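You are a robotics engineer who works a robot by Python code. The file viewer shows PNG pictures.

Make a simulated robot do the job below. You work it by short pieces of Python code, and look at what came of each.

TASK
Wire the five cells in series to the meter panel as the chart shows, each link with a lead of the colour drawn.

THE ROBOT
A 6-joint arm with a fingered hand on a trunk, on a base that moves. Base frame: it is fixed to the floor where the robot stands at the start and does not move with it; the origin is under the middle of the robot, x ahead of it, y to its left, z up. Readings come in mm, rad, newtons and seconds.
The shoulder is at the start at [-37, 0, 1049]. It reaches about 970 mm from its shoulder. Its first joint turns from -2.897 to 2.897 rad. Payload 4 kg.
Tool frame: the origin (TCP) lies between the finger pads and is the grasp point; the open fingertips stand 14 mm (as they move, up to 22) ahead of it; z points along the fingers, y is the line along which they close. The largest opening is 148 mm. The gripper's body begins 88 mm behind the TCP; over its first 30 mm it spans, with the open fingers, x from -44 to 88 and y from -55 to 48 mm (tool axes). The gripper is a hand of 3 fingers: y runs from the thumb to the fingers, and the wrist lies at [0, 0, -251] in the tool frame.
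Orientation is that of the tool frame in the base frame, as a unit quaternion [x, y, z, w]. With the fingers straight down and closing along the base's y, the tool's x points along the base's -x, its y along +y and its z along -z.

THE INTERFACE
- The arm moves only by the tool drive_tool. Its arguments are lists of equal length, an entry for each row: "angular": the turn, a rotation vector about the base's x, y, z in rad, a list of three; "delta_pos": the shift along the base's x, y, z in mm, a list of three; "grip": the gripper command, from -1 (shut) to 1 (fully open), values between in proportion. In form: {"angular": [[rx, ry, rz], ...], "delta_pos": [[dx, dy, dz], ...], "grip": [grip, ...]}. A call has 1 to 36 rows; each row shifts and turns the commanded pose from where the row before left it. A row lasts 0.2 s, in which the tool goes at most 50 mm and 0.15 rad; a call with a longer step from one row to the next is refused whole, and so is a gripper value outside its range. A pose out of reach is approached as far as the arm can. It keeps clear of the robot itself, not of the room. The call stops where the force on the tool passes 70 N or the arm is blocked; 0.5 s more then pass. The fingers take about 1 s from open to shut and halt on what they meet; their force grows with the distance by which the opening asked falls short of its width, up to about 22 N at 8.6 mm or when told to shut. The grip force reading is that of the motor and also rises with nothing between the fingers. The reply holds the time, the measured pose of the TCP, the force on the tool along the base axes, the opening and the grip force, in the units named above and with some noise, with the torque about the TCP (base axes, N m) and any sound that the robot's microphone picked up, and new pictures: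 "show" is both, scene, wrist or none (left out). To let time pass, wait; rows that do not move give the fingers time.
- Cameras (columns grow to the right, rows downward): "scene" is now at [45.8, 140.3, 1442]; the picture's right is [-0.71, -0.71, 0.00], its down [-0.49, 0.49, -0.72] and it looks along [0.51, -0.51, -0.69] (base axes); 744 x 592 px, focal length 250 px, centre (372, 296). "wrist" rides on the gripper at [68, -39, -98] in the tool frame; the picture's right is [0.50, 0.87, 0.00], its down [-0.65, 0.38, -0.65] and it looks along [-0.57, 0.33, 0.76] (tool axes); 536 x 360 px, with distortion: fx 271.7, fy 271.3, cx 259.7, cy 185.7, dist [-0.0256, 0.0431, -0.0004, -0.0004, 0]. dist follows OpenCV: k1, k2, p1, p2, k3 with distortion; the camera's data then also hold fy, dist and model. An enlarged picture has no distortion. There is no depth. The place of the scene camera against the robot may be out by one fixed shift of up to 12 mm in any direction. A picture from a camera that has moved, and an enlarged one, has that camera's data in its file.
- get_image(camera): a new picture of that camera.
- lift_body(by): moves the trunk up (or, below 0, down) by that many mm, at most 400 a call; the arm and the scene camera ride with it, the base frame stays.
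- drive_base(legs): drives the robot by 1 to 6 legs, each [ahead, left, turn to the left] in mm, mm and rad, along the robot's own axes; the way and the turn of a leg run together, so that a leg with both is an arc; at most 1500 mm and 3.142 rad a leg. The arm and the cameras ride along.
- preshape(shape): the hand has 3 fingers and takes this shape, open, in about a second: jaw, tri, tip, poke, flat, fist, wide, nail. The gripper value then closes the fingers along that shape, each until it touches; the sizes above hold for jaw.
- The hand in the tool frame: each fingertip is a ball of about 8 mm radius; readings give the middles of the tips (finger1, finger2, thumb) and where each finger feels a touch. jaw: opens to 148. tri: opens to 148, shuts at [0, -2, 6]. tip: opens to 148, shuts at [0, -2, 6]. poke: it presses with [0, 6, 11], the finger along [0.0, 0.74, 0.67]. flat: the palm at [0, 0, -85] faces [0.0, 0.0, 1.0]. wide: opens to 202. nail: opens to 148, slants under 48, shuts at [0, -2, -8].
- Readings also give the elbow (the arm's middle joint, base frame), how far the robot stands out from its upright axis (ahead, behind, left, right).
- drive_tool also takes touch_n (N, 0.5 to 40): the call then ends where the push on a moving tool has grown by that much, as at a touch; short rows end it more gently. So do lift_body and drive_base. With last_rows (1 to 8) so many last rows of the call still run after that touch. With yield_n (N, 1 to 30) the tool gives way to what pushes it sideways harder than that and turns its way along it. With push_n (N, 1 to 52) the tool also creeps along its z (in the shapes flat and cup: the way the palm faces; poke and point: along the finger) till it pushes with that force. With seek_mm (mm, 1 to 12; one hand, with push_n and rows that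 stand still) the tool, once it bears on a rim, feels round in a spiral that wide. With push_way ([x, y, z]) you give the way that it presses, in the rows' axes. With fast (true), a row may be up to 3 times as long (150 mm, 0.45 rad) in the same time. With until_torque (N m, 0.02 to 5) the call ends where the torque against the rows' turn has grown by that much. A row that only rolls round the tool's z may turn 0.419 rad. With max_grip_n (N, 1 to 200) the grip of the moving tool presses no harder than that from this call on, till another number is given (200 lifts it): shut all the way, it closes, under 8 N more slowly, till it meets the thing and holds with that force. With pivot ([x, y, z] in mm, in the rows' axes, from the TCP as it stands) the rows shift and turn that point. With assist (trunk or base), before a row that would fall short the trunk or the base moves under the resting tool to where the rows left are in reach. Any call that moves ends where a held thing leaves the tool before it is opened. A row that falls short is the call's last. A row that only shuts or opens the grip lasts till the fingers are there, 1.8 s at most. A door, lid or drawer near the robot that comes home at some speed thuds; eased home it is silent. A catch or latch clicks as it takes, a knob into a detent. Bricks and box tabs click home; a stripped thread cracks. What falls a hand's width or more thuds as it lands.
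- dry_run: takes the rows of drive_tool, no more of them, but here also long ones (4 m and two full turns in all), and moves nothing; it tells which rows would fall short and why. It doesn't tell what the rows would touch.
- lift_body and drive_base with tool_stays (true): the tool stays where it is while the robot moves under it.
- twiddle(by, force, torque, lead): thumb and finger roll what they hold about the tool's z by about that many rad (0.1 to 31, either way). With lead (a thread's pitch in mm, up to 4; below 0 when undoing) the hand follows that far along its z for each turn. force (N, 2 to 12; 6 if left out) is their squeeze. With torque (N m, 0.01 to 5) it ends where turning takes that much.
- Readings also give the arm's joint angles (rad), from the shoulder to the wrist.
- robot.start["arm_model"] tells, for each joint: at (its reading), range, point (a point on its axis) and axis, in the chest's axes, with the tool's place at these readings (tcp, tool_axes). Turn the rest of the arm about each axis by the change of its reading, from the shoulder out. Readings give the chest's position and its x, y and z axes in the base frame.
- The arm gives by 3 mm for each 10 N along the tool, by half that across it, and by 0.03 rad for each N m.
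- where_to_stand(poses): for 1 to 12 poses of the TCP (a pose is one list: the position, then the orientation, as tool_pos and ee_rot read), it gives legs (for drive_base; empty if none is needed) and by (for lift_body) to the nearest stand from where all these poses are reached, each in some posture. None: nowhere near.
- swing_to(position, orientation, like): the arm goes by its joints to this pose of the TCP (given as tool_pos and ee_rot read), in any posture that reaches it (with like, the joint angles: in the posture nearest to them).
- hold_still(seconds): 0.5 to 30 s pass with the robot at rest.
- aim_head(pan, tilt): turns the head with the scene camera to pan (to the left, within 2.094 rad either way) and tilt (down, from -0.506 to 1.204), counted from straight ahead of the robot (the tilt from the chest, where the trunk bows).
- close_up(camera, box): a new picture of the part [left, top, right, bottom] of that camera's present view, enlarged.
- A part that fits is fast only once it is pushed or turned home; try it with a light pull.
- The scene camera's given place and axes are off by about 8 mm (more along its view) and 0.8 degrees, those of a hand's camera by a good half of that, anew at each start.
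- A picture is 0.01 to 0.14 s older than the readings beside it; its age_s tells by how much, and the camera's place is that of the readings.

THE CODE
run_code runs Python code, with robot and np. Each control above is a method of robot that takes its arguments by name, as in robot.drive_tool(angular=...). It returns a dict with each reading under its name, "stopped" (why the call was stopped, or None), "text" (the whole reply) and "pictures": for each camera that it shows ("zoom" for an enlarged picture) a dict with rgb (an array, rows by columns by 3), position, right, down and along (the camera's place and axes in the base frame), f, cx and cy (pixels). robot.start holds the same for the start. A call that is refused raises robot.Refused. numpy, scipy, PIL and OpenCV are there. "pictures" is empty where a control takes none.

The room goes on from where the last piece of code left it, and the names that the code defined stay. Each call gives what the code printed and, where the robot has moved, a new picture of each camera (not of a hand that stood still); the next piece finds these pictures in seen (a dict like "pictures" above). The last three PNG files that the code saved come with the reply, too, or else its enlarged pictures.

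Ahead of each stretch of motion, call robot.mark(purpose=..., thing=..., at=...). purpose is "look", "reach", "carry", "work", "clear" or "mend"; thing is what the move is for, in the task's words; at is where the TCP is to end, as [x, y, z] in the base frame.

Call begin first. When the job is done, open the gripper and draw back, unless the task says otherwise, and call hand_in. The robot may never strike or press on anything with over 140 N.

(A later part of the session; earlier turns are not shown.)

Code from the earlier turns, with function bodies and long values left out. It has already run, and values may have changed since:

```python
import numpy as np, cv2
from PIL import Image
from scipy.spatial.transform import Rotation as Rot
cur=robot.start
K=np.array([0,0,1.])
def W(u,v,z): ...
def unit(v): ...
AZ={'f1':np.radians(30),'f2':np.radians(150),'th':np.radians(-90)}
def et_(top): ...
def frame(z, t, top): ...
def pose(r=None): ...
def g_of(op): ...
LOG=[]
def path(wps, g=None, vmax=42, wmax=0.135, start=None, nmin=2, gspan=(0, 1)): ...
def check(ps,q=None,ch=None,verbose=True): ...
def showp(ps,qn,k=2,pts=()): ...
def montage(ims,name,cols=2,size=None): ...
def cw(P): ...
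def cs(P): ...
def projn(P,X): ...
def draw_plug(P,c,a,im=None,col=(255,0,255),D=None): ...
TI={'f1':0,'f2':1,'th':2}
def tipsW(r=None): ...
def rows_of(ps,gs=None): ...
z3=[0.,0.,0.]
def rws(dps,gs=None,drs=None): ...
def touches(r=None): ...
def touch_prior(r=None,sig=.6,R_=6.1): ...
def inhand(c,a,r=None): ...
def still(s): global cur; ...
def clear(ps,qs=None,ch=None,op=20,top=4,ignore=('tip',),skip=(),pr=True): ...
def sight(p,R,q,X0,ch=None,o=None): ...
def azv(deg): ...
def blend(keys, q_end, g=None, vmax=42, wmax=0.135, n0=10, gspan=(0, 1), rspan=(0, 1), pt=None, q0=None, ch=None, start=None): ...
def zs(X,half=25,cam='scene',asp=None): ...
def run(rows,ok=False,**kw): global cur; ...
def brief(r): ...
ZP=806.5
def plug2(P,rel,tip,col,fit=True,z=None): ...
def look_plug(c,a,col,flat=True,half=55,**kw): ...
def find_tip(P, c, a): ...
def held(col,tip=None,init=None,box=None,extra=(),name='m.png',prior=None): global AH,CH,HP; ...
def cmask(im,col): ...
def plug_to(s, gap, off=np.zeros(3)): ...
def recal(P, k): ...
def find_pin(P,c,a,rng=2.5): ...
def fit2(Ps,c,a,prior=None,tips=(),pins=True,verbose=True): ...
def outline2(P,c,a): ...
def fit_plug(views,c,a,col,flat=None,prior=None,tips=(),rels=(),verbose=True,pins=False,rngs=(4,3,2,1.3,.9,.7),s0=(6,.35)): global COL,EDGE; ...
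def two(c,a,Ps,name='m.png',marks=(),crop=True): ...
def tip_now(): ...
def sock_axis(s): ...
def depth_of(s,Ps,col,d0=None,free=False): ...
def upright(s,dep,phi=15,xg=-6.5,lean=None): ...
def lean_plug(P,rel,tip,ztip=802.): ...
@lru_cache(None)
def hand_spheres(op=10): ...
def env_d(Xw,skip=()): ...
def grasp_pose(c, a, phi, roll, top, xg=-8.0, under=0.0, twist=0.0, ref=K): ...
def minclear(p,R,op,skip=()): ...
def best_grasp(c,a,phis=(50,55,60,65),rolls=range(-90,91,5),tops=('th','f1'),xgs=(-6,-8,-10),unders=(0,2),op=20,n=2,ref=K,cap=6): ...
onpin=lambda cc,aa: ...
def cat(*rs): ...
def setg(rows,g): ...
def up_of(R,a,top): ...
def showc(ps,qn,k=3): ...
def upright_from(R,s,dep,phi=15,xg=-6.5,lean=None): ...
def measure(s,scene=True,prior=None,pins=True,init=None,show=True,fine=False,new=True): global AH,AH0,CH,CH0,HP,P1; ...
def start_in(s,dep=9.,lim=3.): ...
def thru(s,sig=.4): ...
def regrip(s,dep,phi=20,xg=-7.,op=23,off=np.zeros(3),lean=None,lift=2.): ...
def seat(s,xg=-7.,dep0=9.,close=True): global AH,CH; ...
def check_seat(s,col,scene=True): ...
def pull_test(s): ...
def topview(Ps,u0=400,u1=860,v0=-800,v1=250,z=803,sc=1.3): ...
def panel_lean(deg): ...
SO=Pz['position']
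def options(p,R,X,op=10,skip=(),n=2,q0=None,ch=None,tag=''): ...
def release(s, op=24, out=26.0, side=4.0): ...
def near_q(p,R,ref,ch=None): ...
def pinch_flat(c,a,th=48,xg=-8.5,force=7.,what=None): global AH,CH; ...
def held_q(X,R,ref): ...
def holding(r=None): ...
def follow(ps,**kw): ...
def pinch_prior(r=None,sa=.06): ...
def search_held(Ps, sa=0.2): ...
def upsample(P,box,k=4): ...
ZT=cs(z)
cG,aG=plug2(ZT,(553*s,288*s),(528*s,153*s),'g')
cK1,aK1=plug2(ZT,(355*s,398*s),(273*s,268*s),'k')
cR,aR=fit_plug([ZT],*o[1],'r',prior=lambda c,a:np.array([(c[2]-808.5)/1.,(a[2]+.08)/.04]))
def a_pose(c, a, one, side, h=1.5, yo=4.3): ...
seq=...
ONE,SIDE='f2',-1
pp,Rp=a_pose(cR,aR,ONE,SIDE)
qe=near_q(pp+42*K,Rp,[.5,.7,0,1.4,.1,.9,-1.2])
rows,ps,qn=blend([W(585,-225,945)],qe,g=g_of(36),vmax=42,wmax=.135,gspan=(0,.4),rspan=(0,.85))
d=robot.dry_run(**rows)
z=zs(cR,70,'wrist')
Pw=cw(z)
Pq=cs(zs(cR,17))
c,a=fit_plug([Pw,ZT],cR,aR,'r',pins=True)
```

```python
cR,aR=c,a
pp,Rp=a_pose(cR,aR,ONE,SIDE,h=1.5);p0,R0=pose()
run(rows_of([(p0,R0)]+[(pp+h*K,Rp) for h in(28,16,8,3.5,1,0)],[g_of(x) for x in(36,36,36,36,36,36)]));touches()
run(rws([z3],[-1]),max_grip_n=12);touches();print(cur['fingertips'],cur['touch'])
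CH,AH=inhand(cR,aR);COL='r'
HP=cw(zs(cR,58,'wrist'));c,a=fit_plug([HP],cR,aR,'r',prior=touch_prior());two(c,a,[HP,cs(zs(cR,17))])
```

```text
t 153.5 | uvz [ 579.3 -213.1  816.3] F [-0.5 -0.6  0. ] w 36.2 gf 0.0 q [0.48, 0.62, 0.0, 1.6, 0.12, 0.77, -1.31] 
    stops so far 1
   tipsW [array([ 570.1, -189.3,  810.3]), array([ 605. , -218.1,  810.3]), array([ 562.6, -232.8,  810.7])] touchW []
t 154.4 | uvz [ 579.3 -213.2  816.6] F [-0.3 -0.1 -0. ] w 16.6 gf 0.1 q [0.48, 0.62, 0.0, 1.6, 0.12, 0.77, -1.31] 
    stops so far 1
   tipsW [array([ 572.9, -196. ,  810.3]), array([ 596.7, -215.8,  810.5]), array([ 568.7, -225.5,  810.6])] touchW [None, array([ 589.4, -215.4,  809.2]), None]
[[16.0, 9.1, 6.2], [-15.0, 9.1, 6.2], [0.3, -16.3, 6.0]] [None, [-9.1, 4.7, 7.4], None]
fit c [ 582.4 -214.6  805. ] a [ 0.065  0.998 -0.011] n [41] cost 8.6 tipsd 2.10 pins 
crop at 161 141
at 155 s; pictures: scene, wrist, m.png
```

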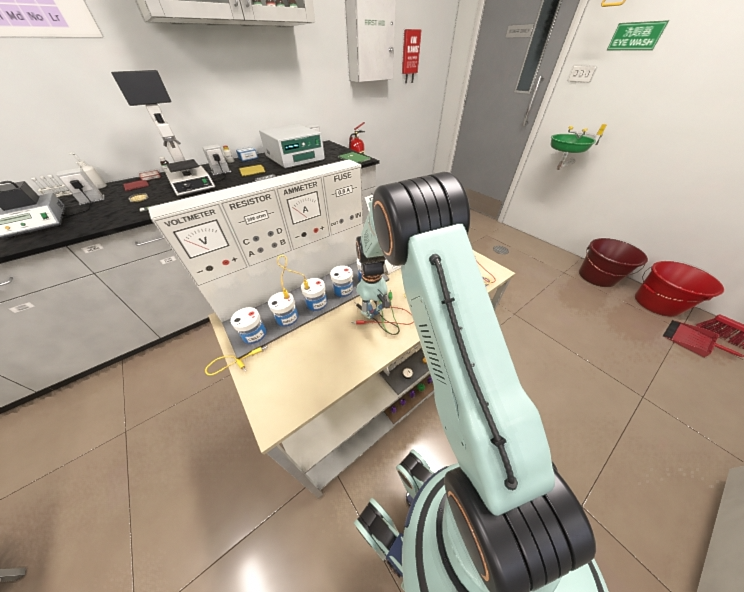

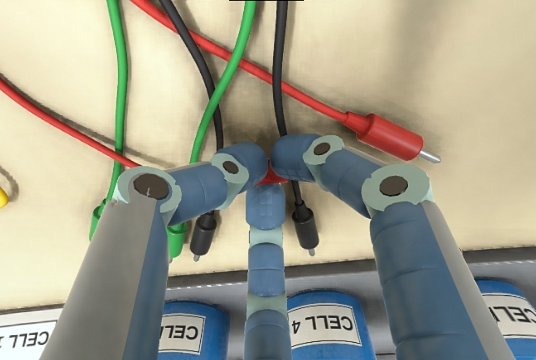

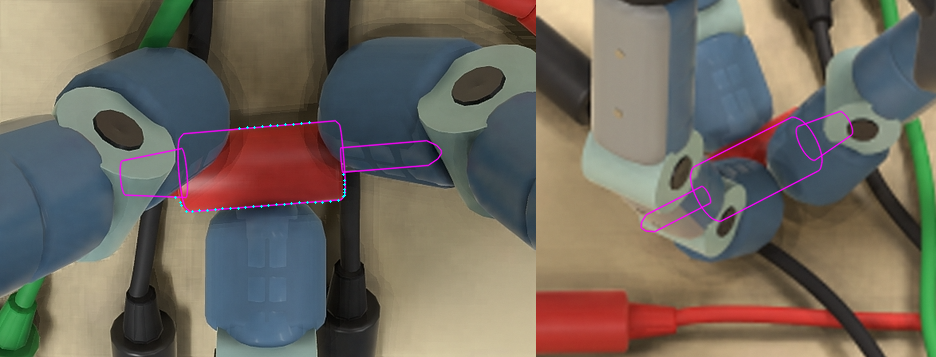

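```python
r=robot.get_image(camera='wrist');print({k:v for k,v in r.items() if k not in('pictures','text')})
HP=cw(zs(cR,58,'wrist'));Pq=cs(zs(cR,17));montage([HP['rgb'],Pq['rgb']],'m.png',2)
```

```text
{'stopped': None, 'taken': ''}
at 155 s; pictures: m.png
```

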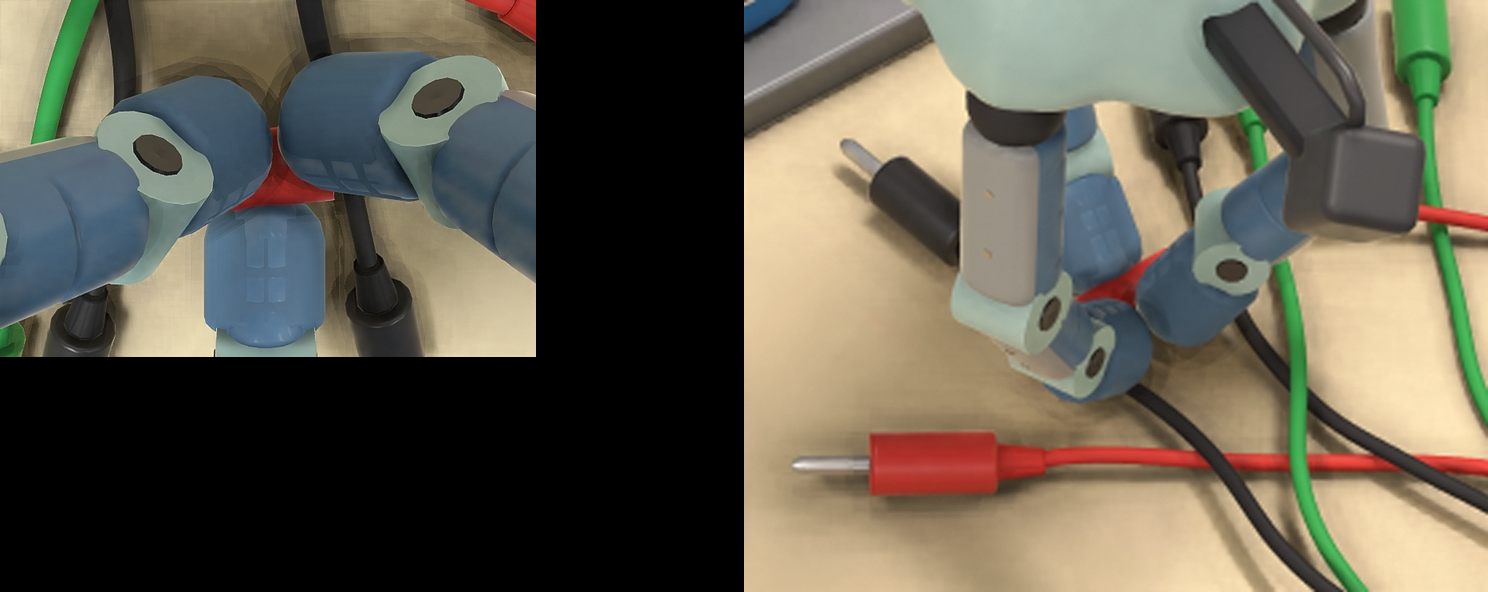

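```python
still(.5);print(cur['fingertips'],cur['touch'])
```

```text
t 155.8 | uvz [ 577.8 -212.5  817.8] F [0.3 0.6 2.5] w 10.2 gf 9.7 q [0.48, 0.61, 0.0, 1.6, 0.12, 0.77, -1.31] 
    stops so far 1
   tipsW [array([ 571.7, -201.8,  813.4]), array([ 592.3, -215.4,  810.9]), array([ 572.6, -219.5,  813.2])] touchW [array([ 576.3, -202.9,  807.9]), array([ 587.9, -215.7,  808.7]), array([ 576.8, -219.4,  808.6])]
[[11.6, 4.3, 4.3], [-12.9, 7.1, 7.0], [-0.4, -8.7, 4.6]] [[7.4, 6.4, 9.8], [-9.7, 4.1, 9.1], [-3.5, -5.9, 9.2]]
at 156 s; pictures: scene, wrist
```

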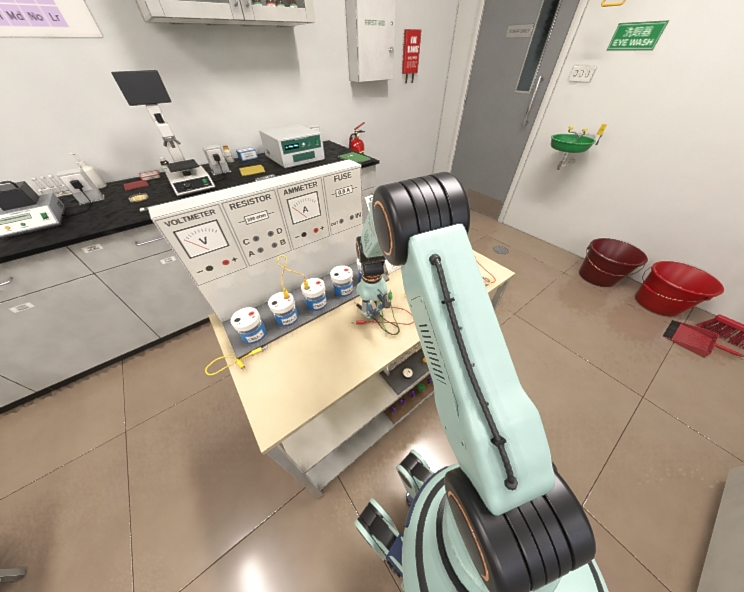

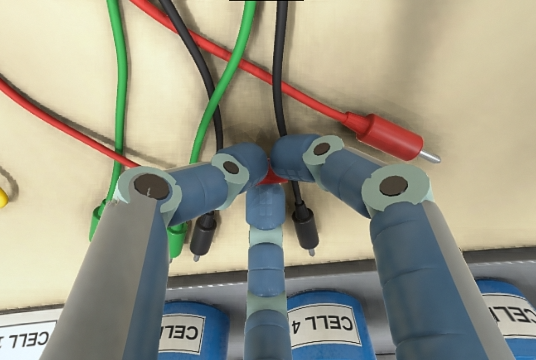

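```python
run(rws([-1.5*K,-1.5*K,-1.5*K,-1*K,z3],[g_of(17),g_of(17),g_of(17),g_of(15),-1]),max_grip_n=8,ok=True);touches();print(cur['fingertips'],cur['touch'])
```

```text
t 157.3 | uvz [ 578.6 -212.   816.4] F [-0.8 -2.2  8.4] w 14.9 gf 8.1 q [0.48, 0.62, 0.0, 1.6, 0.12, 0.76, -1.31] 
    stops so far 1
   tipsW [array([ 572.2, -202.6,  813.4]), array([ 594.3, -214.9,  810.5]), array([ 572.1, -219.1,  812. ])] touchW [array([ 577.6, -203.6,  811.3]), array([ 591.3, -215.2,  806.4]), array([ 577.6, -219.3,  810.3])]
[[11.0, 3.2, 3.0], [-13.9, 7.9, 6.0], [0.5, -9.6, 4.4]] [[6.2, 5.9, 5.1], [-11.7, 5.7, 10.1], [-3.8, -6.2, 6.1]]
at 157 s; pictures: scene, wrist
```

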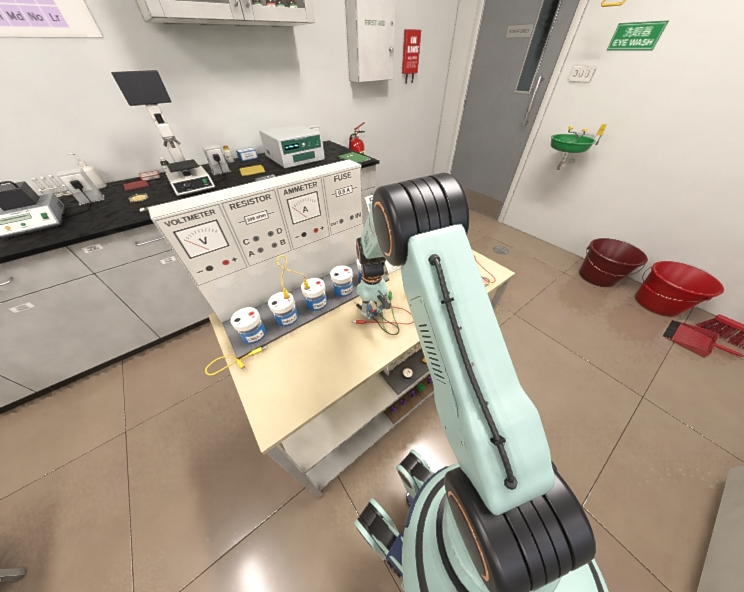

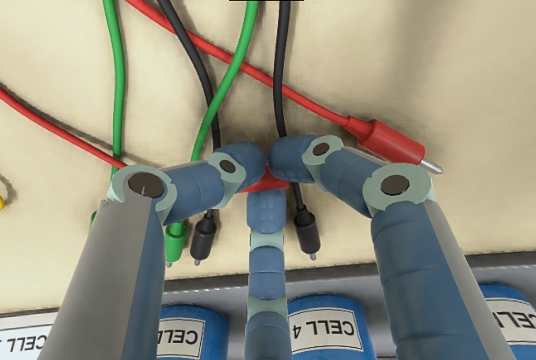

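```python
HP=cw(zs(cR,58,'wrist'));Pq=cs(zs(cR,12))
im=HP['rgb'].copy();im2=Pq['rgb'].copy()
for X in tipsW():
    for I,P in((im,HP),(im2,Pq)):
        q=projn(P,X)[0];cv2.circle(I,(int(q[0]),int(q[1])),int(8*P['f']/((X-P['position'])@P['along'])),(255,255,0),1)
for I,P in((im,HP),(im2,Pq)): draw_plug(P,W(583,-214,806.5),azv(86),I)
montage([cv2.resize(im,None,fx=1.5,fy=1.5,interpolation=cv2.INTER_CUBIC),im2],'m.png',2)
```

```text
at 158 s; pictures: m.png
```

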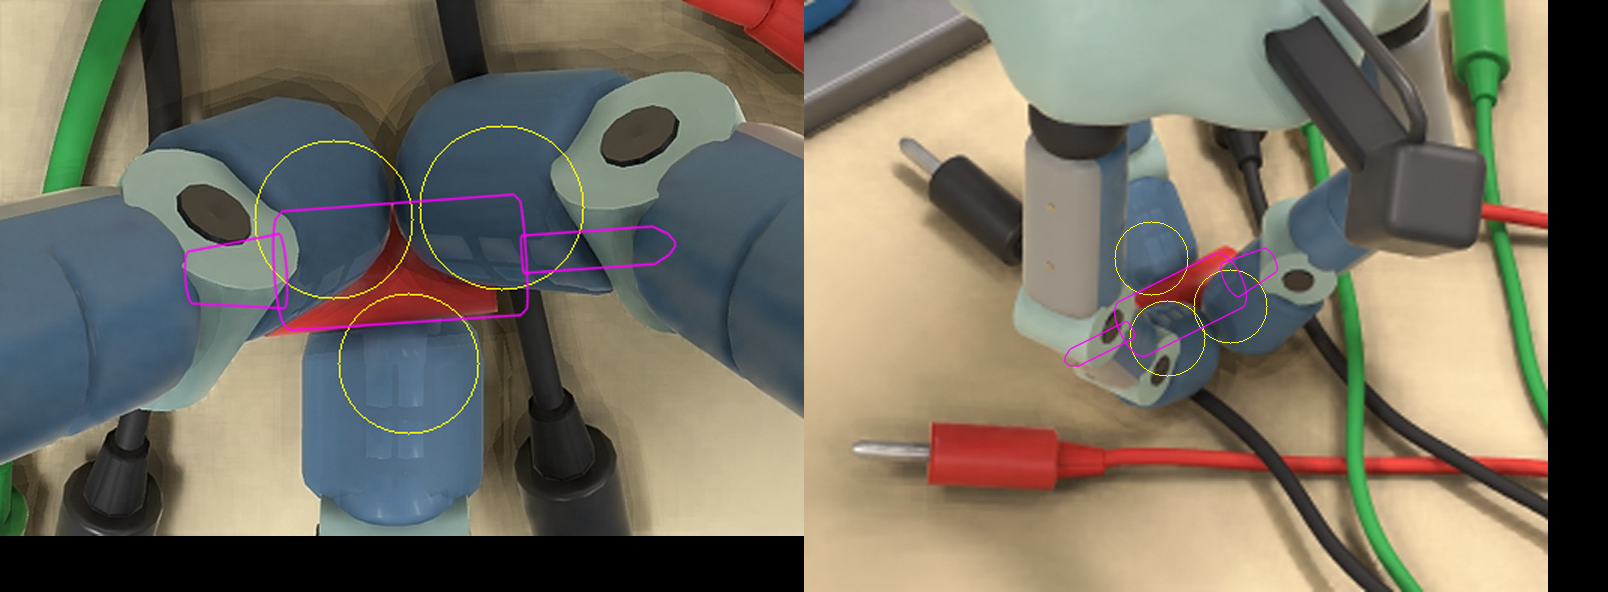

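```python
CH,AH=inhand(W(583.5,-215.5,809.5),azv(86));p0,R0=pose()
def yawed(R,deg): return Rot.from_rotvec(K*np.radians(deg)).as_matrix()@R
def at(X,R): return X-R@CH,R
wps=[at(W(584,-218,826),yawed(R0,-3)),at(W(598,-262,842),yawed(R0,-32)),at(W(614,-330,840),yawed(R0,-76)),at(W(620,-368,822),yawed(R0,-99))]
rows,ps=path(wps,vmax=25,wmax=.135);qs=check(ps);clear(ps[2:],qs[2:],op=15)
robot.mark(purpose='mend',thing='top red plug, to the free spot right of the green lead',at=[float(x) for x in wps[-1][0]-12*K])
follow(ps);touches();print(cur['fingertips'],cur['touch'])
```

```text
rows 16 err 0.0002 step 0.11 qend [0.68 0.9  0.   1.02 0.12 1.09 0.25] min [ 0.48  0.59  0.    1.02  0.11  0.77 -1.31] max [0.68 0.9  0.   1.59 0.12 1.09 0.25] min|q6| 0.77
clear [('cell5', (19, 'fin', 11)), ('table', (30, 'fin', 14)), ('tray', (30, 'fin', 14)), ('chart', (58, 'fin', 14))]
t 161.2 | uvz [ 622.3 -362.3  823.6] F [-0.3  0.2  0.2] w 13.5 gf 8.1 q [0.68, 0.89, 0.0, 1.04, 0.12, 1.07, 0.25] 
    stops so far 1
   tipsW [array([ 630.3, -357. ,  821.3]), array([ 617.7, -378.1,  817.4]), array([ 616.1, -355. ,  818.7])] touchW [array([ 628.1, -362.9,  816.2]), array([ 619.3, -373.9,  816.3]), array([ 616. , -360.3,  817.4])]
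[[9.5, 1.3, 2.3], [-13.9, 8.8, 6.3], [0.2, -9.5, 4.9]] [[4.0, 4.3, 7.4], [-9.9, 6.8, 7.4], [-3.4, -5.6, 6.2]]
at 161 s; pictures: scene, wrist
```

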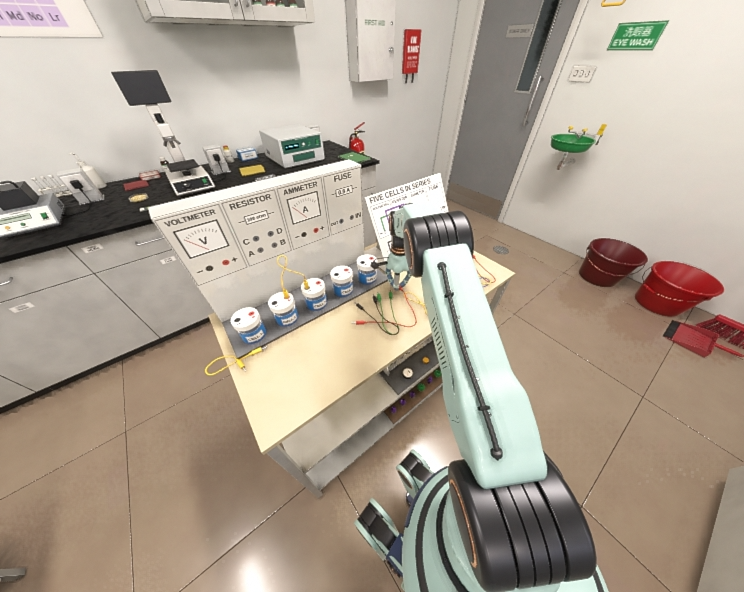

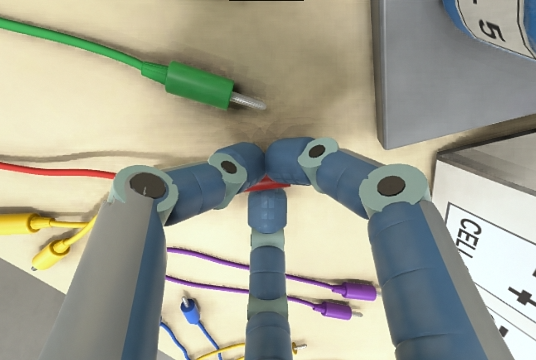

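```python
z=zs(W(545,-250,805),40);ZT=cs(z);Image.fromarray(cv2.resize(z['rgb'],None,fx=1.6,fy=1.6,interpolation=cv2.INTER_CUBIC)).save('s3.png')
Image.fromarray(topview([ZT],400,700,-420,-80,803,3.)).save('s1.png')
```

```text
at 161 s; pictures: s3.png, s1.png
```

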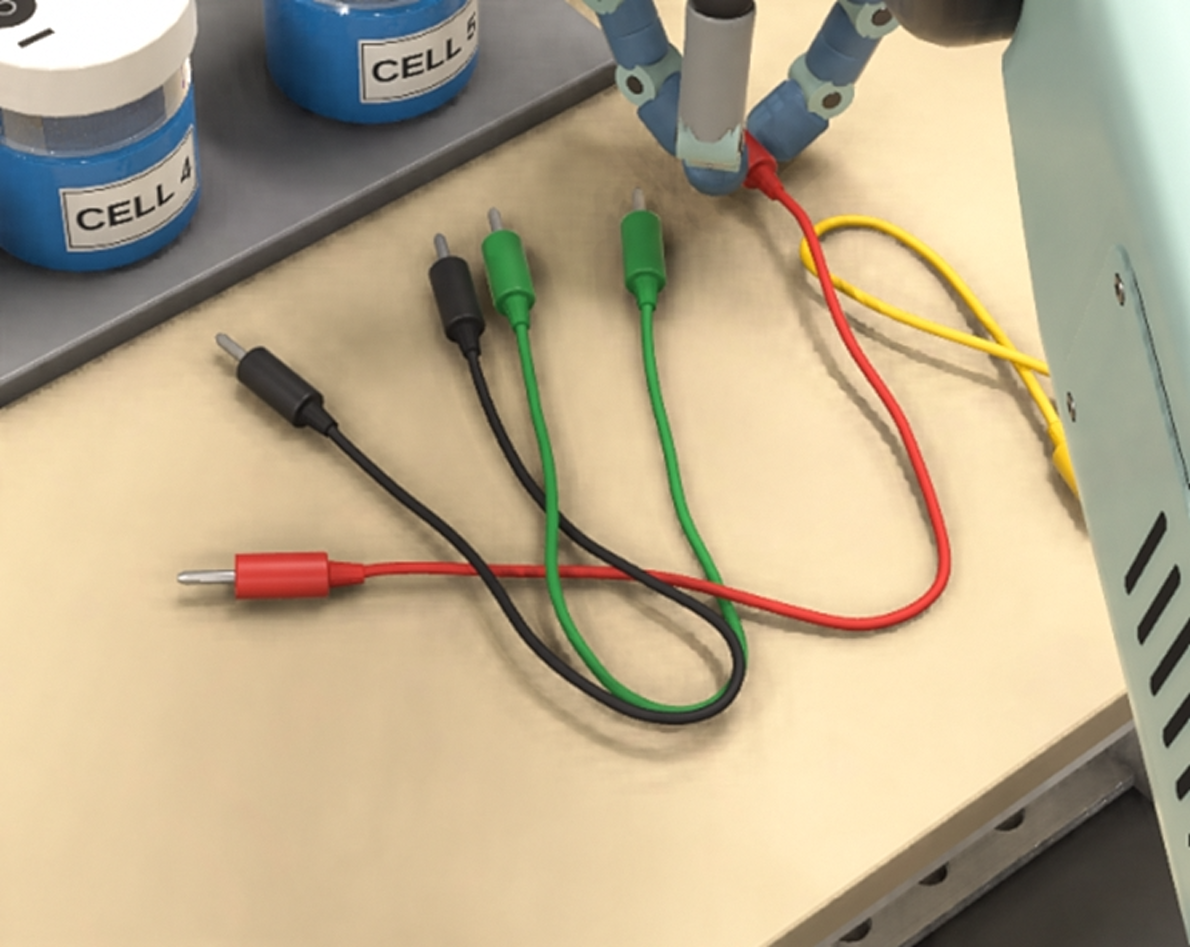

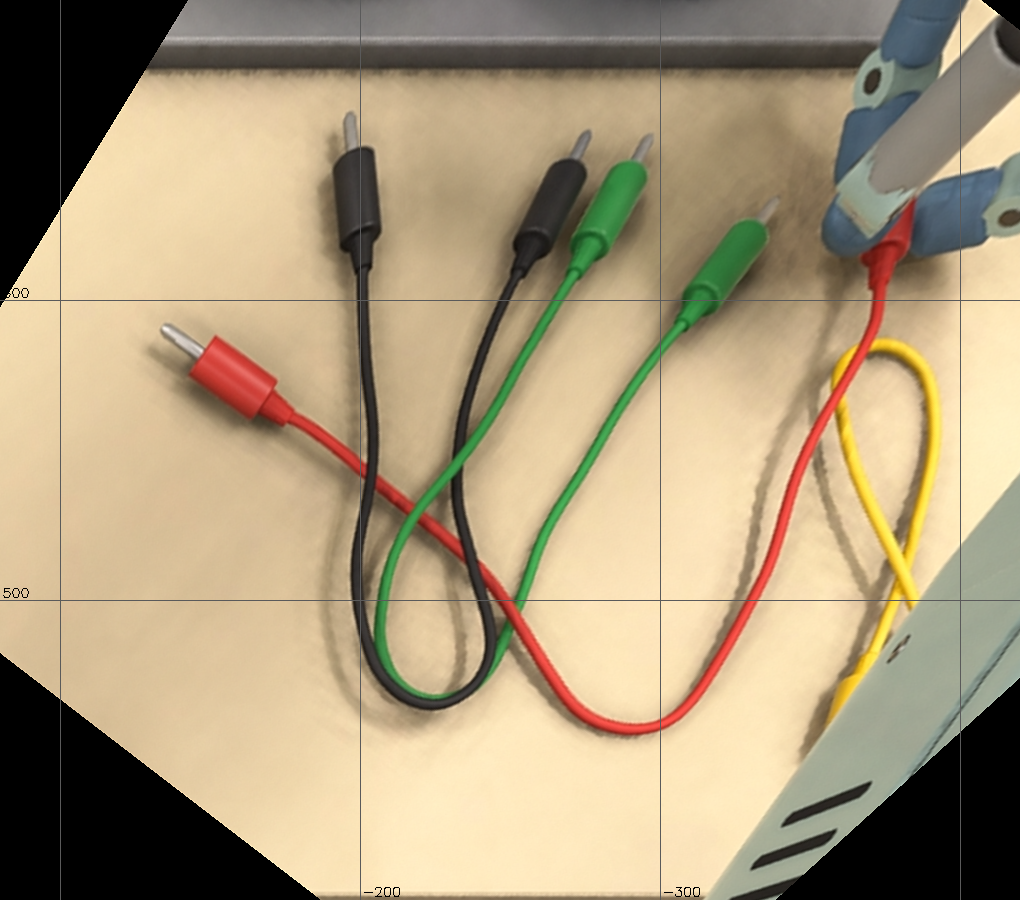

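```python
s=1/1.6
cK1,aK1=plug2(ZT,(333*s,432*s),(217*s,335*s),'k')
ONE,SIDE='f1',1
pp,Rp=a_pose(cK1,aK1,ONE,SIDE);p0,R0=pose()
run(rws([-3.5*K,-3*K,-1.5*K]),ok=True)
robot.mark(purpose='clear',thing='red plug, laid on the bench',at=[float(x) for x in pose()[0]+30*K])
run(rws([z3],[g_of(30)]),ok=True);p0,R0=pose()
wps=[(p0+22*K,R0),(W(618,-300,858),yawed(R0,25)),(pp+34*K,Rp)]
rows,ps=path(wps,g=g_of(34));qs=check(ps);clear(ps,qs,op=34)
robot.mark(purpose='mend',thing='left black plug, to open the black lead away from the green one',at=[float(x) for x in pp])
run(rows)
cK1,aK1,Pw=look_plug(cK1,aK1,'k')
```

```text
plug [ 630.3 -196.6  806.5] az 6 len 53
t 162.1 | uvz [ 622.6 -362.4  814.4] F [-0.9 -0.1  1.2] w 13.5 gf 8.1 q [0.68, 0.91, 0.0, 1.03, 0.12, 1.06, 0.25] 
    stops so far 1
t 163.4 | uvz [ 622.8 -362.1  813.9] F [ 0.  -0.3  0.6] w 31.1 gf 0.2 q [0.67, 0.91, 0.0, 1.04, 0.12, 1.06, 0.25] 
    stops so far 1
rows 14 err 0.0002 step 0.11 qend [ 0.44  0.67  0.    1.37  0.09  0.94 -0.98] min [ 0.44  0.66  0.    1.04  0.09  0.94 -0.98] max [0.68 0.9  0.   1.37 0.12 1.09 0.25] min|q6| 0.94
clear [('cell4', (9, 'fin', 14)), ('cell5', (14, 'fin', 3)), ('table', (15, 'fin', 0)), ('tray', (15, 'fin', 0))]
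t 166.5 | uvz [ 630.5 -201.   848.8] F [ 0.1 -0.4  0.3] w 34.7 gf 0.1 q [0.44, 0.67, 0.0, 1.37, 0.09, 0.94, -0.97] 
    stops so far 1
fit c [ 629.8 -196.6  806.5] a [0.996 0.09  0.003] n [74] cost 11.1 tipsd 0.54 pins
at 167 s; pictures: scene, wrist, m.png
```

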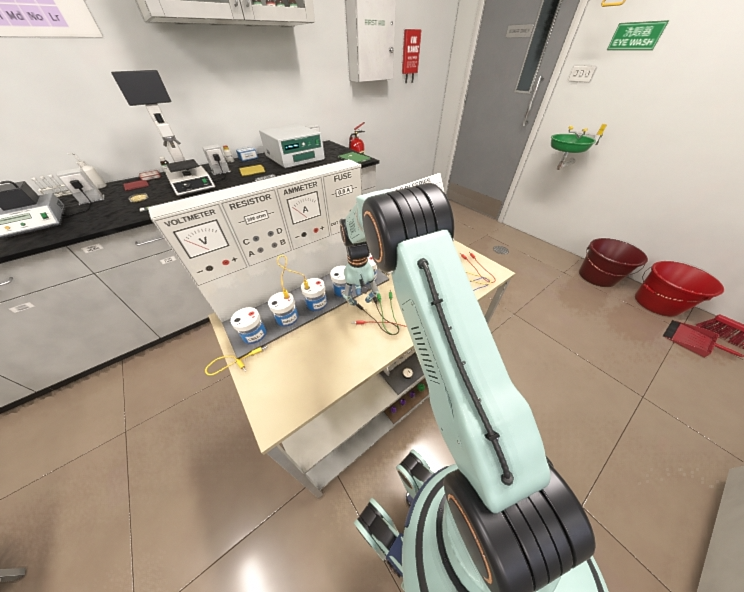

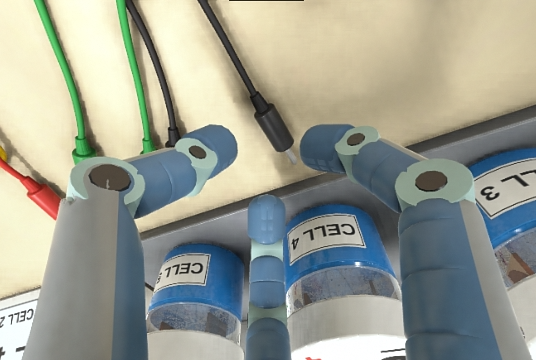

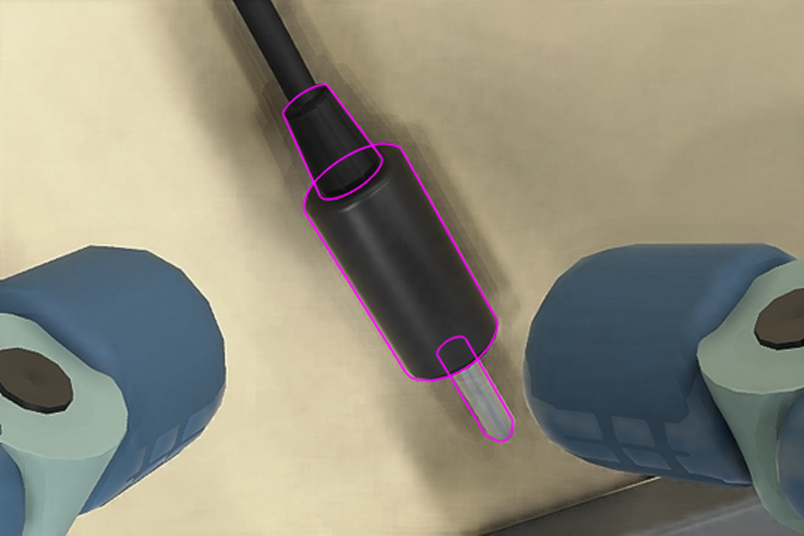

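```python
def a_grab(c,a,one,side,op=34,force=8):
    global CH,AH
    pp,Rp=a_pose(c,a,one,side);p0,R0=pose();h0=(p0-pp)[2]
    hs=[h for h in(24,14,7,3,.5,-1,-2) if h<h0-2]
    run(rows_of([(p0,R0)]+[(pp+h*K,Rp) for h in hs],[g_of(op)]*len(hs)));touches()
    dz=float(np.clip(1.5+(5-cur['force'][2])*.35,.5,4))
    run(rws([-.5*dz*K,-.5*dz*K,z3,z3],[g_of(24),g_of(17),g_of(10),-1]),max_grip_n=force,ok=True);touches();print(cur['fingertips'],cur['touch'])
    CH,AH=inhand(c+.7*K,a)
a_grab(cK1,aK1,ONE,SIDE);COL='k'
```

```text
t 168.4 | uvz [ 632.8 -203.   815.5] F [0.3 0.2 7. ] w 34.3 gf 0.0 q [0.44, 0.73, 0.0, 1.37, 0.1, 0.89, -0.99] 
    stops so far 1
   tipsW [array([ 630.7, -177.4,  809.6]), array([ 654.9, -213. ,  810. ]), array([ 612.9, -217.1,  810.1])] touchW [array([ 629.8, -179.4,  800.9]), array([ 653.8, -213.4,  800.6]), array([ 612.1, -218.6,  799.7])]
t 170.1 | uvz [ 630.9 -202.9  813.8] F [-0.6  0.5  9.7] w 18.8 gf 7.8 q [0.44, 0.73, 0.0, 1.36, 0.11, 0.89, -1.0] 
    stops so far 1
   tipsW [array([ 629. , -186.6,  809.3]), array([ 641. , -209.8,  809. ]), array([ 620.1, -210.4,  810.1])] touchW [array([ 629.7, -191.3,  804.1]), array([ 641.4, -203.4,  808.9]), array([ 619.3, -206.1,  807. ])]
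[[14.4, 7.9, 4.6], [-11.5, 4.2, 4.7], [0.1, -13.2, 3.7]] [[10.1, 5.7, 9.8], [-6.5, 8.2, 4.9], [4.1, -11.3, 6.8]]
at 170 s; pictures: scene, wrist
```

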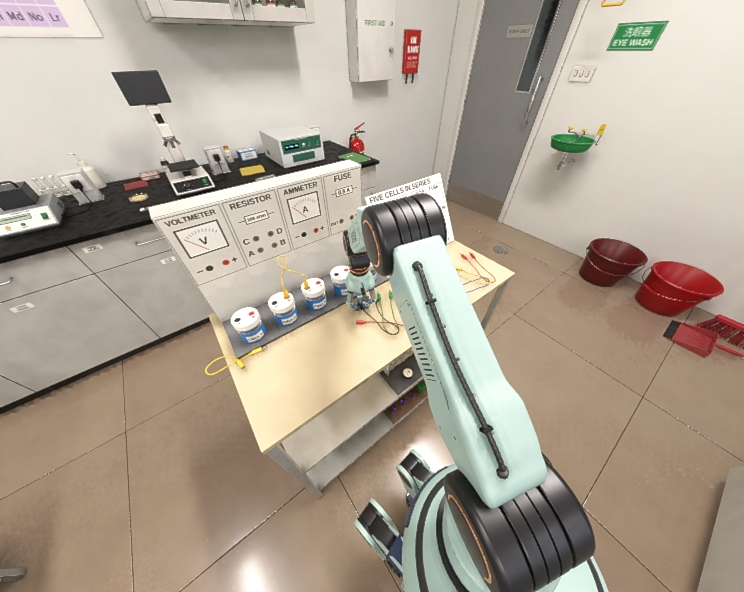

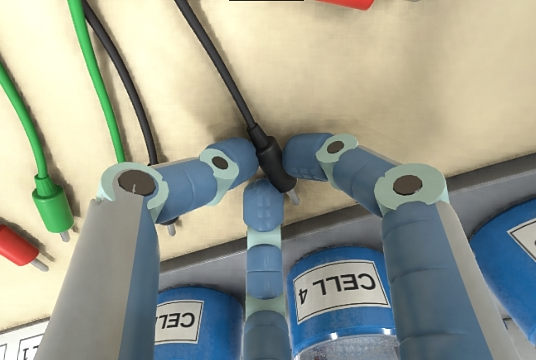

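```python
p0,R0=pose()
wps=[at(W(629,-195,826),yawed(R0,1)),at(W(618,-158,846),yawed(R0,14)),at(W(580,-98,843),yawed(R0,38)),at(W(536,-55,822),yawed(R0,59)),at(W(533,-52,812),yawed(R0,60))]
rows,ps=path(wps,vmax=28,wmax=.135);qs=check(ps);clear(ps[2:],qs[2:],op=18)
robot.mark(purpose='mend',thing='left black plug, to the free bench on the left',at=[float(x) for x in wps[-1][0]])
follow(ps);touches();print(cur['fingertips'],cur['touch'])
z=zs(W(545,-190,805),46);ZT=cs(z);Image.fromarray(cv2.resize(z['rgb'],None,fx=1.6,fy=1.6,interpolation=cv2.INTER_CUBIC)).save('s3.png')
Image.fromarray(topview([ZT],400,700,-400,0,803,2.6)).save('s1.png')
```

```text
rows 11 err 0.0000 step 0.09 qend [ 0.2   0.46  0.    1.87  0.06  0.64 -1.78] min [ 0.2   0.45  0.    1.37  0.06  0.64 -1.78] max [ 0.44  0.73  0.    1.87  0.11  0.93 -0.99] min|q6| 0.64
clear [('cell4', (8, 'fin', 0)), ('table', (20, 'fin', 9)), ('tray', (32, 'tip', 0)), ('cell3', (40, 'fin', 3))]
t 172.8 | uvz [539.5 -52.8 814.5] F [ 1.2 -0.6  2.9] w 16.4 gf 8.4 q [0.2, 0.47, 0.0, 1.87, 0.07, 0.63, -1.78] 
    stops so far 1
   tipsW [array([526.1, -44.2, 809.3]), array([548.9, -49.9, 811.1]), array([540.1, -63.6, 810.3])] touchW [array([530.1, -47.8, 808.4]), array([544.6, -46.8, 806.1]), array([536.6, -61.1, 806.9])]
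[[12.5, 9.7, 5.3], [-9.7, 2.0, 3.4], [0.3, -10.9, 4.1]] [[8.8, 5.8, 6.2], [-5.7, 5.4, 8.4], [3.5, -8.1, 7.6]]
at 173 s; pictures: scene, wrist, s3.png, s1.png
```

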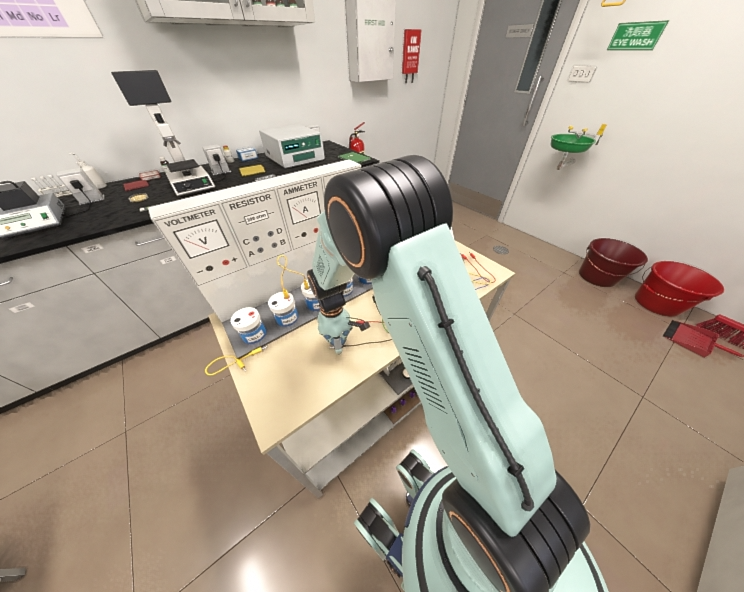

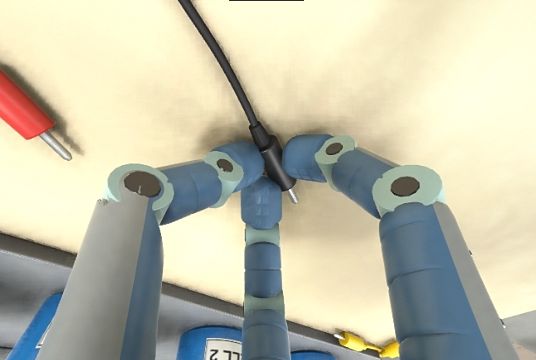

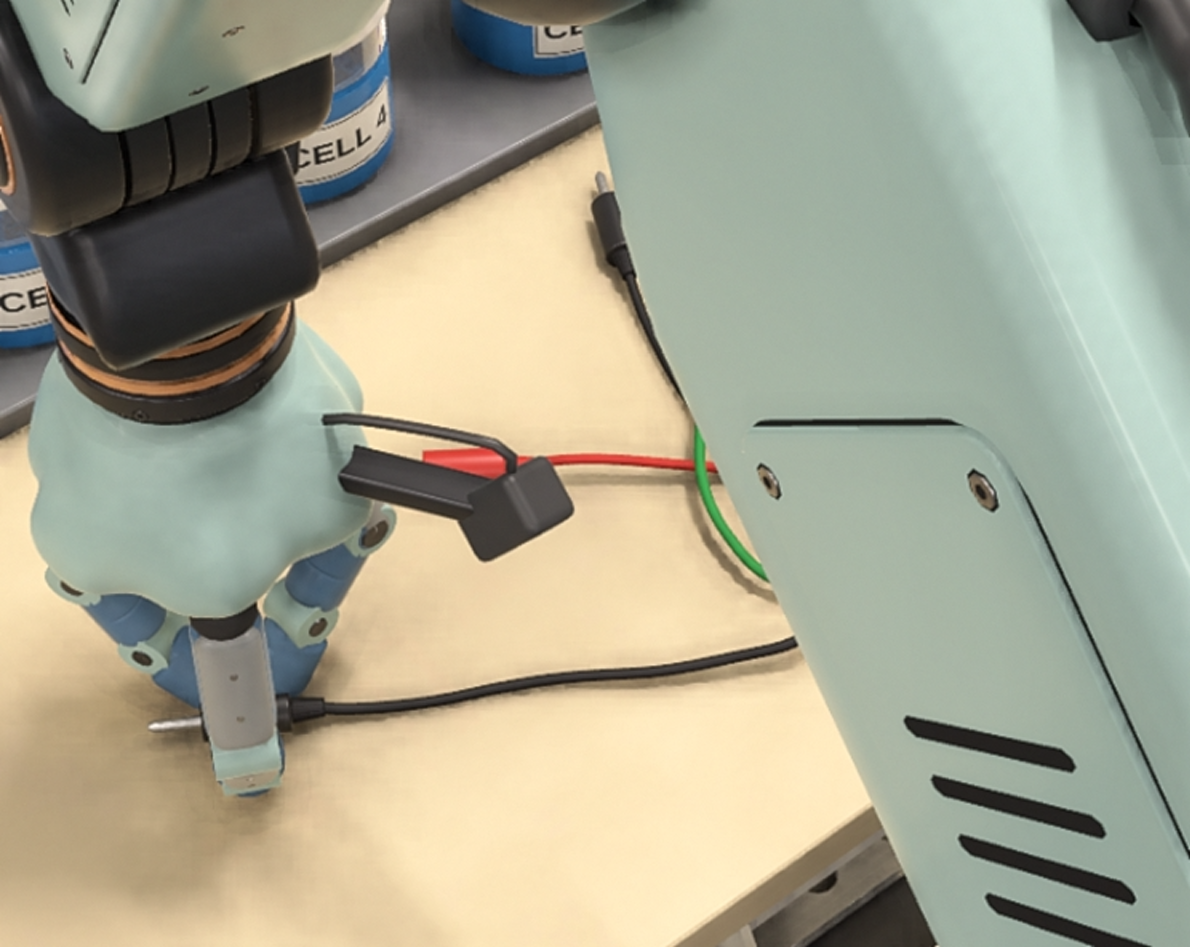

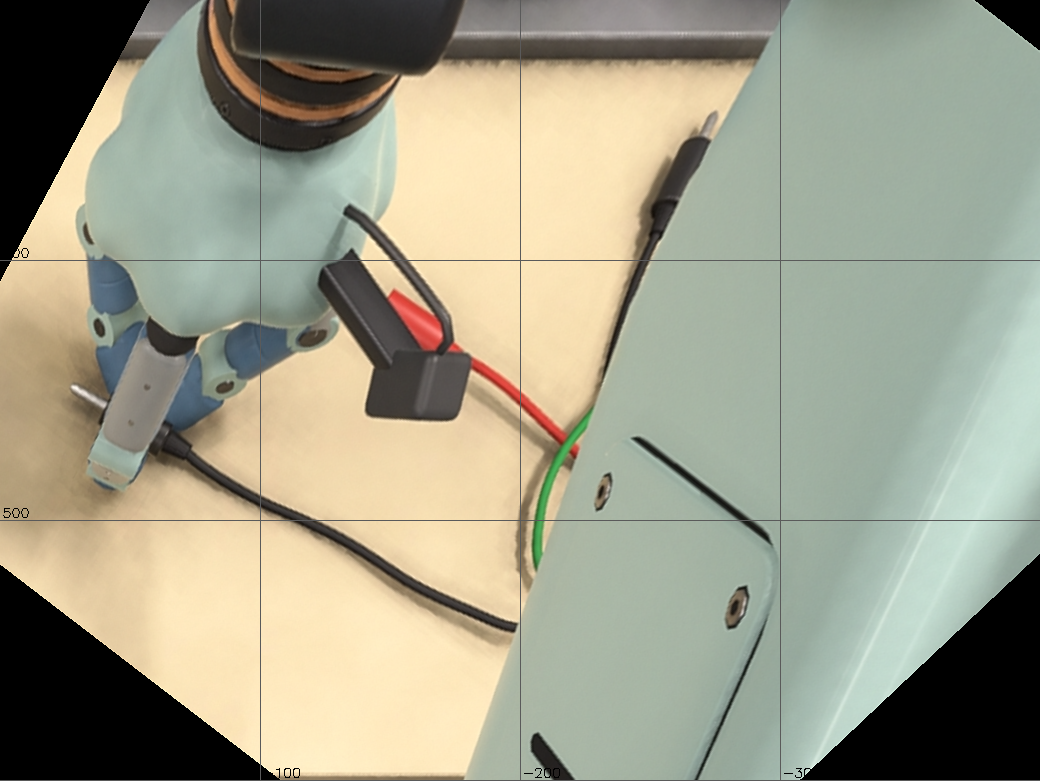

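```python
cK1,aK1=pose()[0]+pose()[1]@CH,pose()[1]@AH
lG=np.cross(K,aG)
pp,Rp=a_pose(cG,aG,'f1',1)
robot.mark(purpose='clear',thing='black plug, laid on the bench',at=[float(x) for x in pose()[0]+25*K])
run(rws([.8*K],[g_of(28)]),ok=True);p0,R0=pose()
ph=pp-24*aG-6*lG+30*K
wps=[(p0+20*K,R0),(W(565,-150,858),yawed(R0,-42)),(ph,Rp)]
rows,ps=path(wps,g=g_of(22),gspan=(.4,1));qs=check(ps);clear(ps,qs,op=28)
robot.mark(purpose='mend',thing='left green plug, to lift it off the black and red strands',at=[float(x) for x in pp])
run(rows)
z=zs(cG-10*aG,90,'wrist');Pw=cw(z);cG,aG=fit_plug([Pw],cG,aG,'g',flat=ZP);cK2,aK2=fit_plug([Pw],W(626,-260,ZP),azv(-24),'k',flat=ZP)
im=draw_plug(Pw,cK2,aK2,draw_plug(Pw,cG,aG));Image.fromarray(cv2.resize(im,None,fx=2,fy=2,interpolation=cv2.INTER_CUBIC)).save('s1.png')
z=zs(W(545,-190,805),50);ZT=cs(z);Image.fromarray(topview([ZT],400,700,-400,0,803,2.6)).save('s2.png');print(cur['fingertips'])
```

```text
t 173.9 | uvz [539.4 -52.7 814.4] F [ 0.   0.5 -0.2] w 28.6 gf 0.1 q [0.2, 0.47, 0.0, 1.87, 0.07, 0.63, -1.78] 
    stops so far 1
rows 15 err 0.0000 step 0.11 qend [ 0.58  0.68  0.    1.38  0.12  0.93 -0.51] min [ 0.2   0.42  0.    1.38  0.06  0.63 -1.78] max [ 0.58  0.68  0.    1.87  0.12  0.93 -0.51] min|q6| 0.63
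clear [('table', (16, 'fin', 0)), ('cell5', (54, 'fin', 14)), ('cell4', (59, 'fin', 9)), ('tray', (63, 'tip', 15))]
t 177.4 | uvz [ 600.6 -275.5  844. ] F [-0.3 -1.  -0.1] w 22.7 gf 0.1 q [0.57, 0.69, 0.0, 1.37, 0.12, 0.94, -0.51] 
    stops so far 1
fit c [ 625.8 -278.5  806.5] a [ 0.885 -0.466  0.006] n [32] cost 2.2 tipsd 0.54 pins 
fit c [ 626.4 -258.3  806.5] a [ 0.902 -0.431  0.   ] n [17] cost 0.5 tipsd 0.61 pins 
[[16.6, 8.0, 5.9], [-17.3, 9.2, 6.5], [-0.1, -19.0, 5.8]]
at 177 s; pictures: scene, wrist, s1.png, s2.png
```

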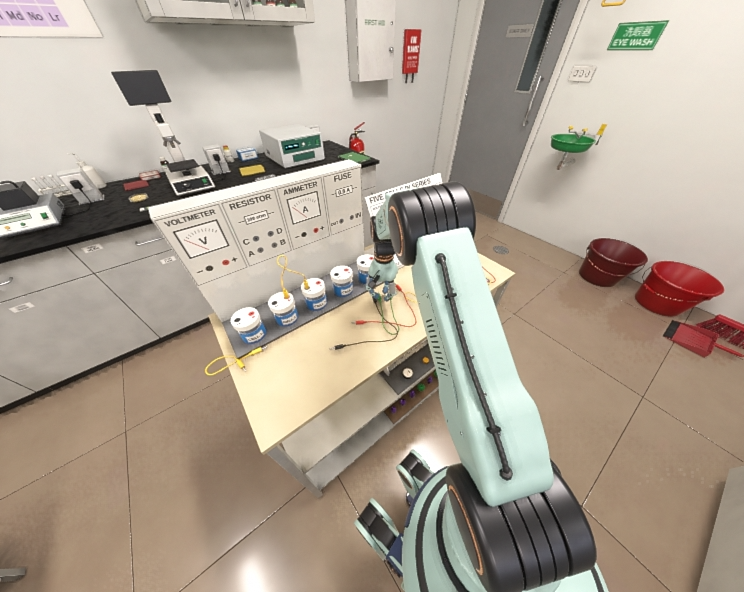

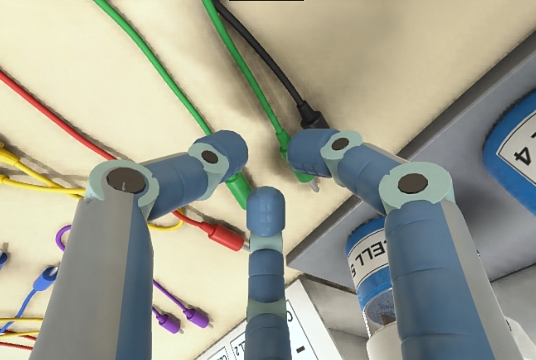

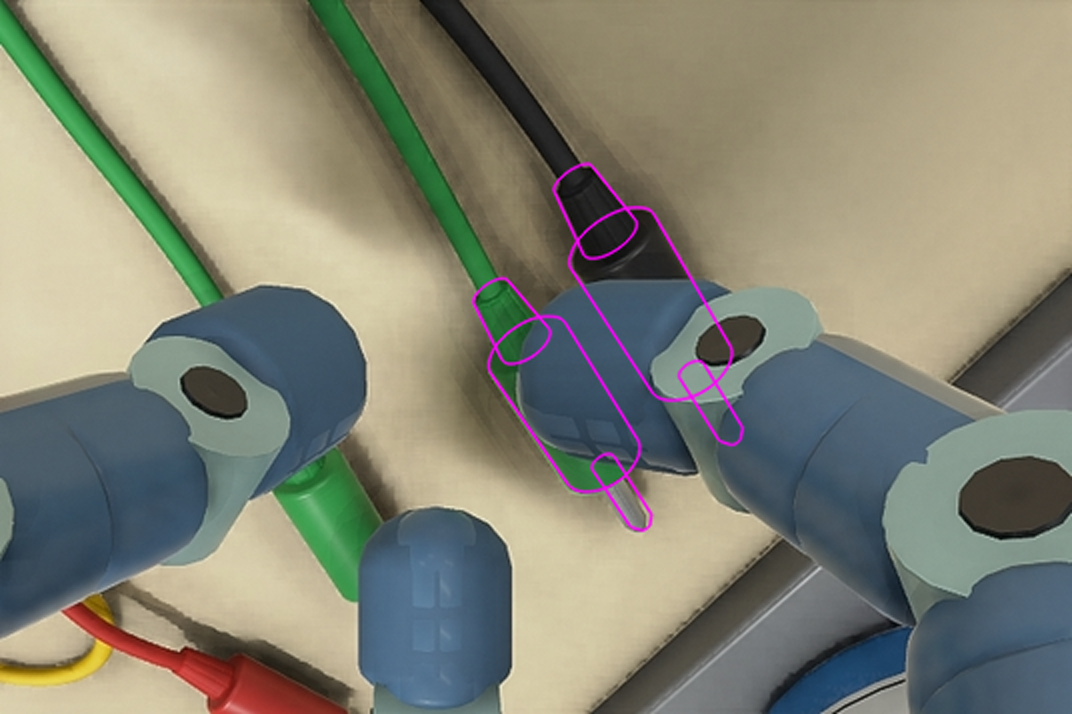

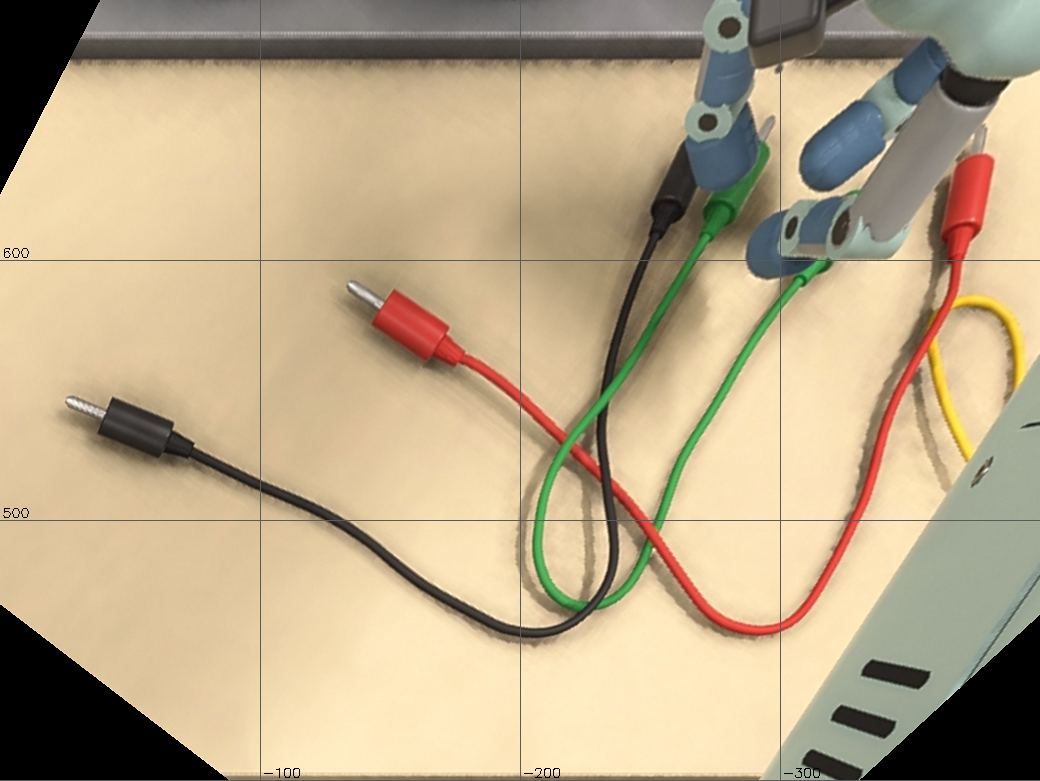

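```python
lG=np.cross(K,aG);pp,Rp=a_pose(cG,aG,'f1',1);p0,R0=pose();hz=(816.5-pp[2])*K
def al(ax,c,h=0): return pp+ax*aG+(c+4.3)*lG+hz+h*K,Rp
run(rows_of([(p0,R0),al(-30,-10,19),al(-32,-10,10),al(-32,-10,4),al(-32,-10,.5),al(-32,-10,0)]),touch_n=6,ok=True);touches()
if not cur['stopped']:
    run(rows_of([al(-32,-10),al(-32,-8),al(-32,-5),al(-32,-2),al(-30,-2),al(-24,-3),al(-15,-4),al(-7,-4.3),al(-3,-4.3)],[g_of(x) for x in(28,38,48,48,44,38,34,34)]),ok=True);touches()
z=zs(cG,80,'wrist');Image.fromarray(cv2.resize(z['rgb'],None,fx=2,fy=2,interpolation=cv2.INTER_CUBIC)).save('s1.png');Pw=cw(z)
```

```text
t 179.2 | uvz [ 594.4 -273.7  817.7] F [ 0.1  0.5 -0.3] w 22.8 gf 0.1 q [0.57, 0.7, 0.0, 1.43, 0.13, 0.86, -0.56] 
    stops so far 1
   tipsW [array([ 604.3, -256.3,  811.7]), array([ 604.3, -290.7,  811.3]), array([ 575.4, -274.6,  811.8])] touchW []
t 181.3 | uvz [ 620.8 -279.6  816.9] F [ 0.2 -0.2  0.7] w 35.2 gf 0.1 q [0.56, 0.77, 0.0, 1.29, 0.12, 0.93, -0.54] 
    stops so far 1
   tipsW [array([ 630.1, -260.9,  812.5]), array([ 631.7, -296.9,  813.5]), array([ 597.2, -280.2,  812. ])] touchW []
at 181 s; pictures: scene, wrist, s1.png
```

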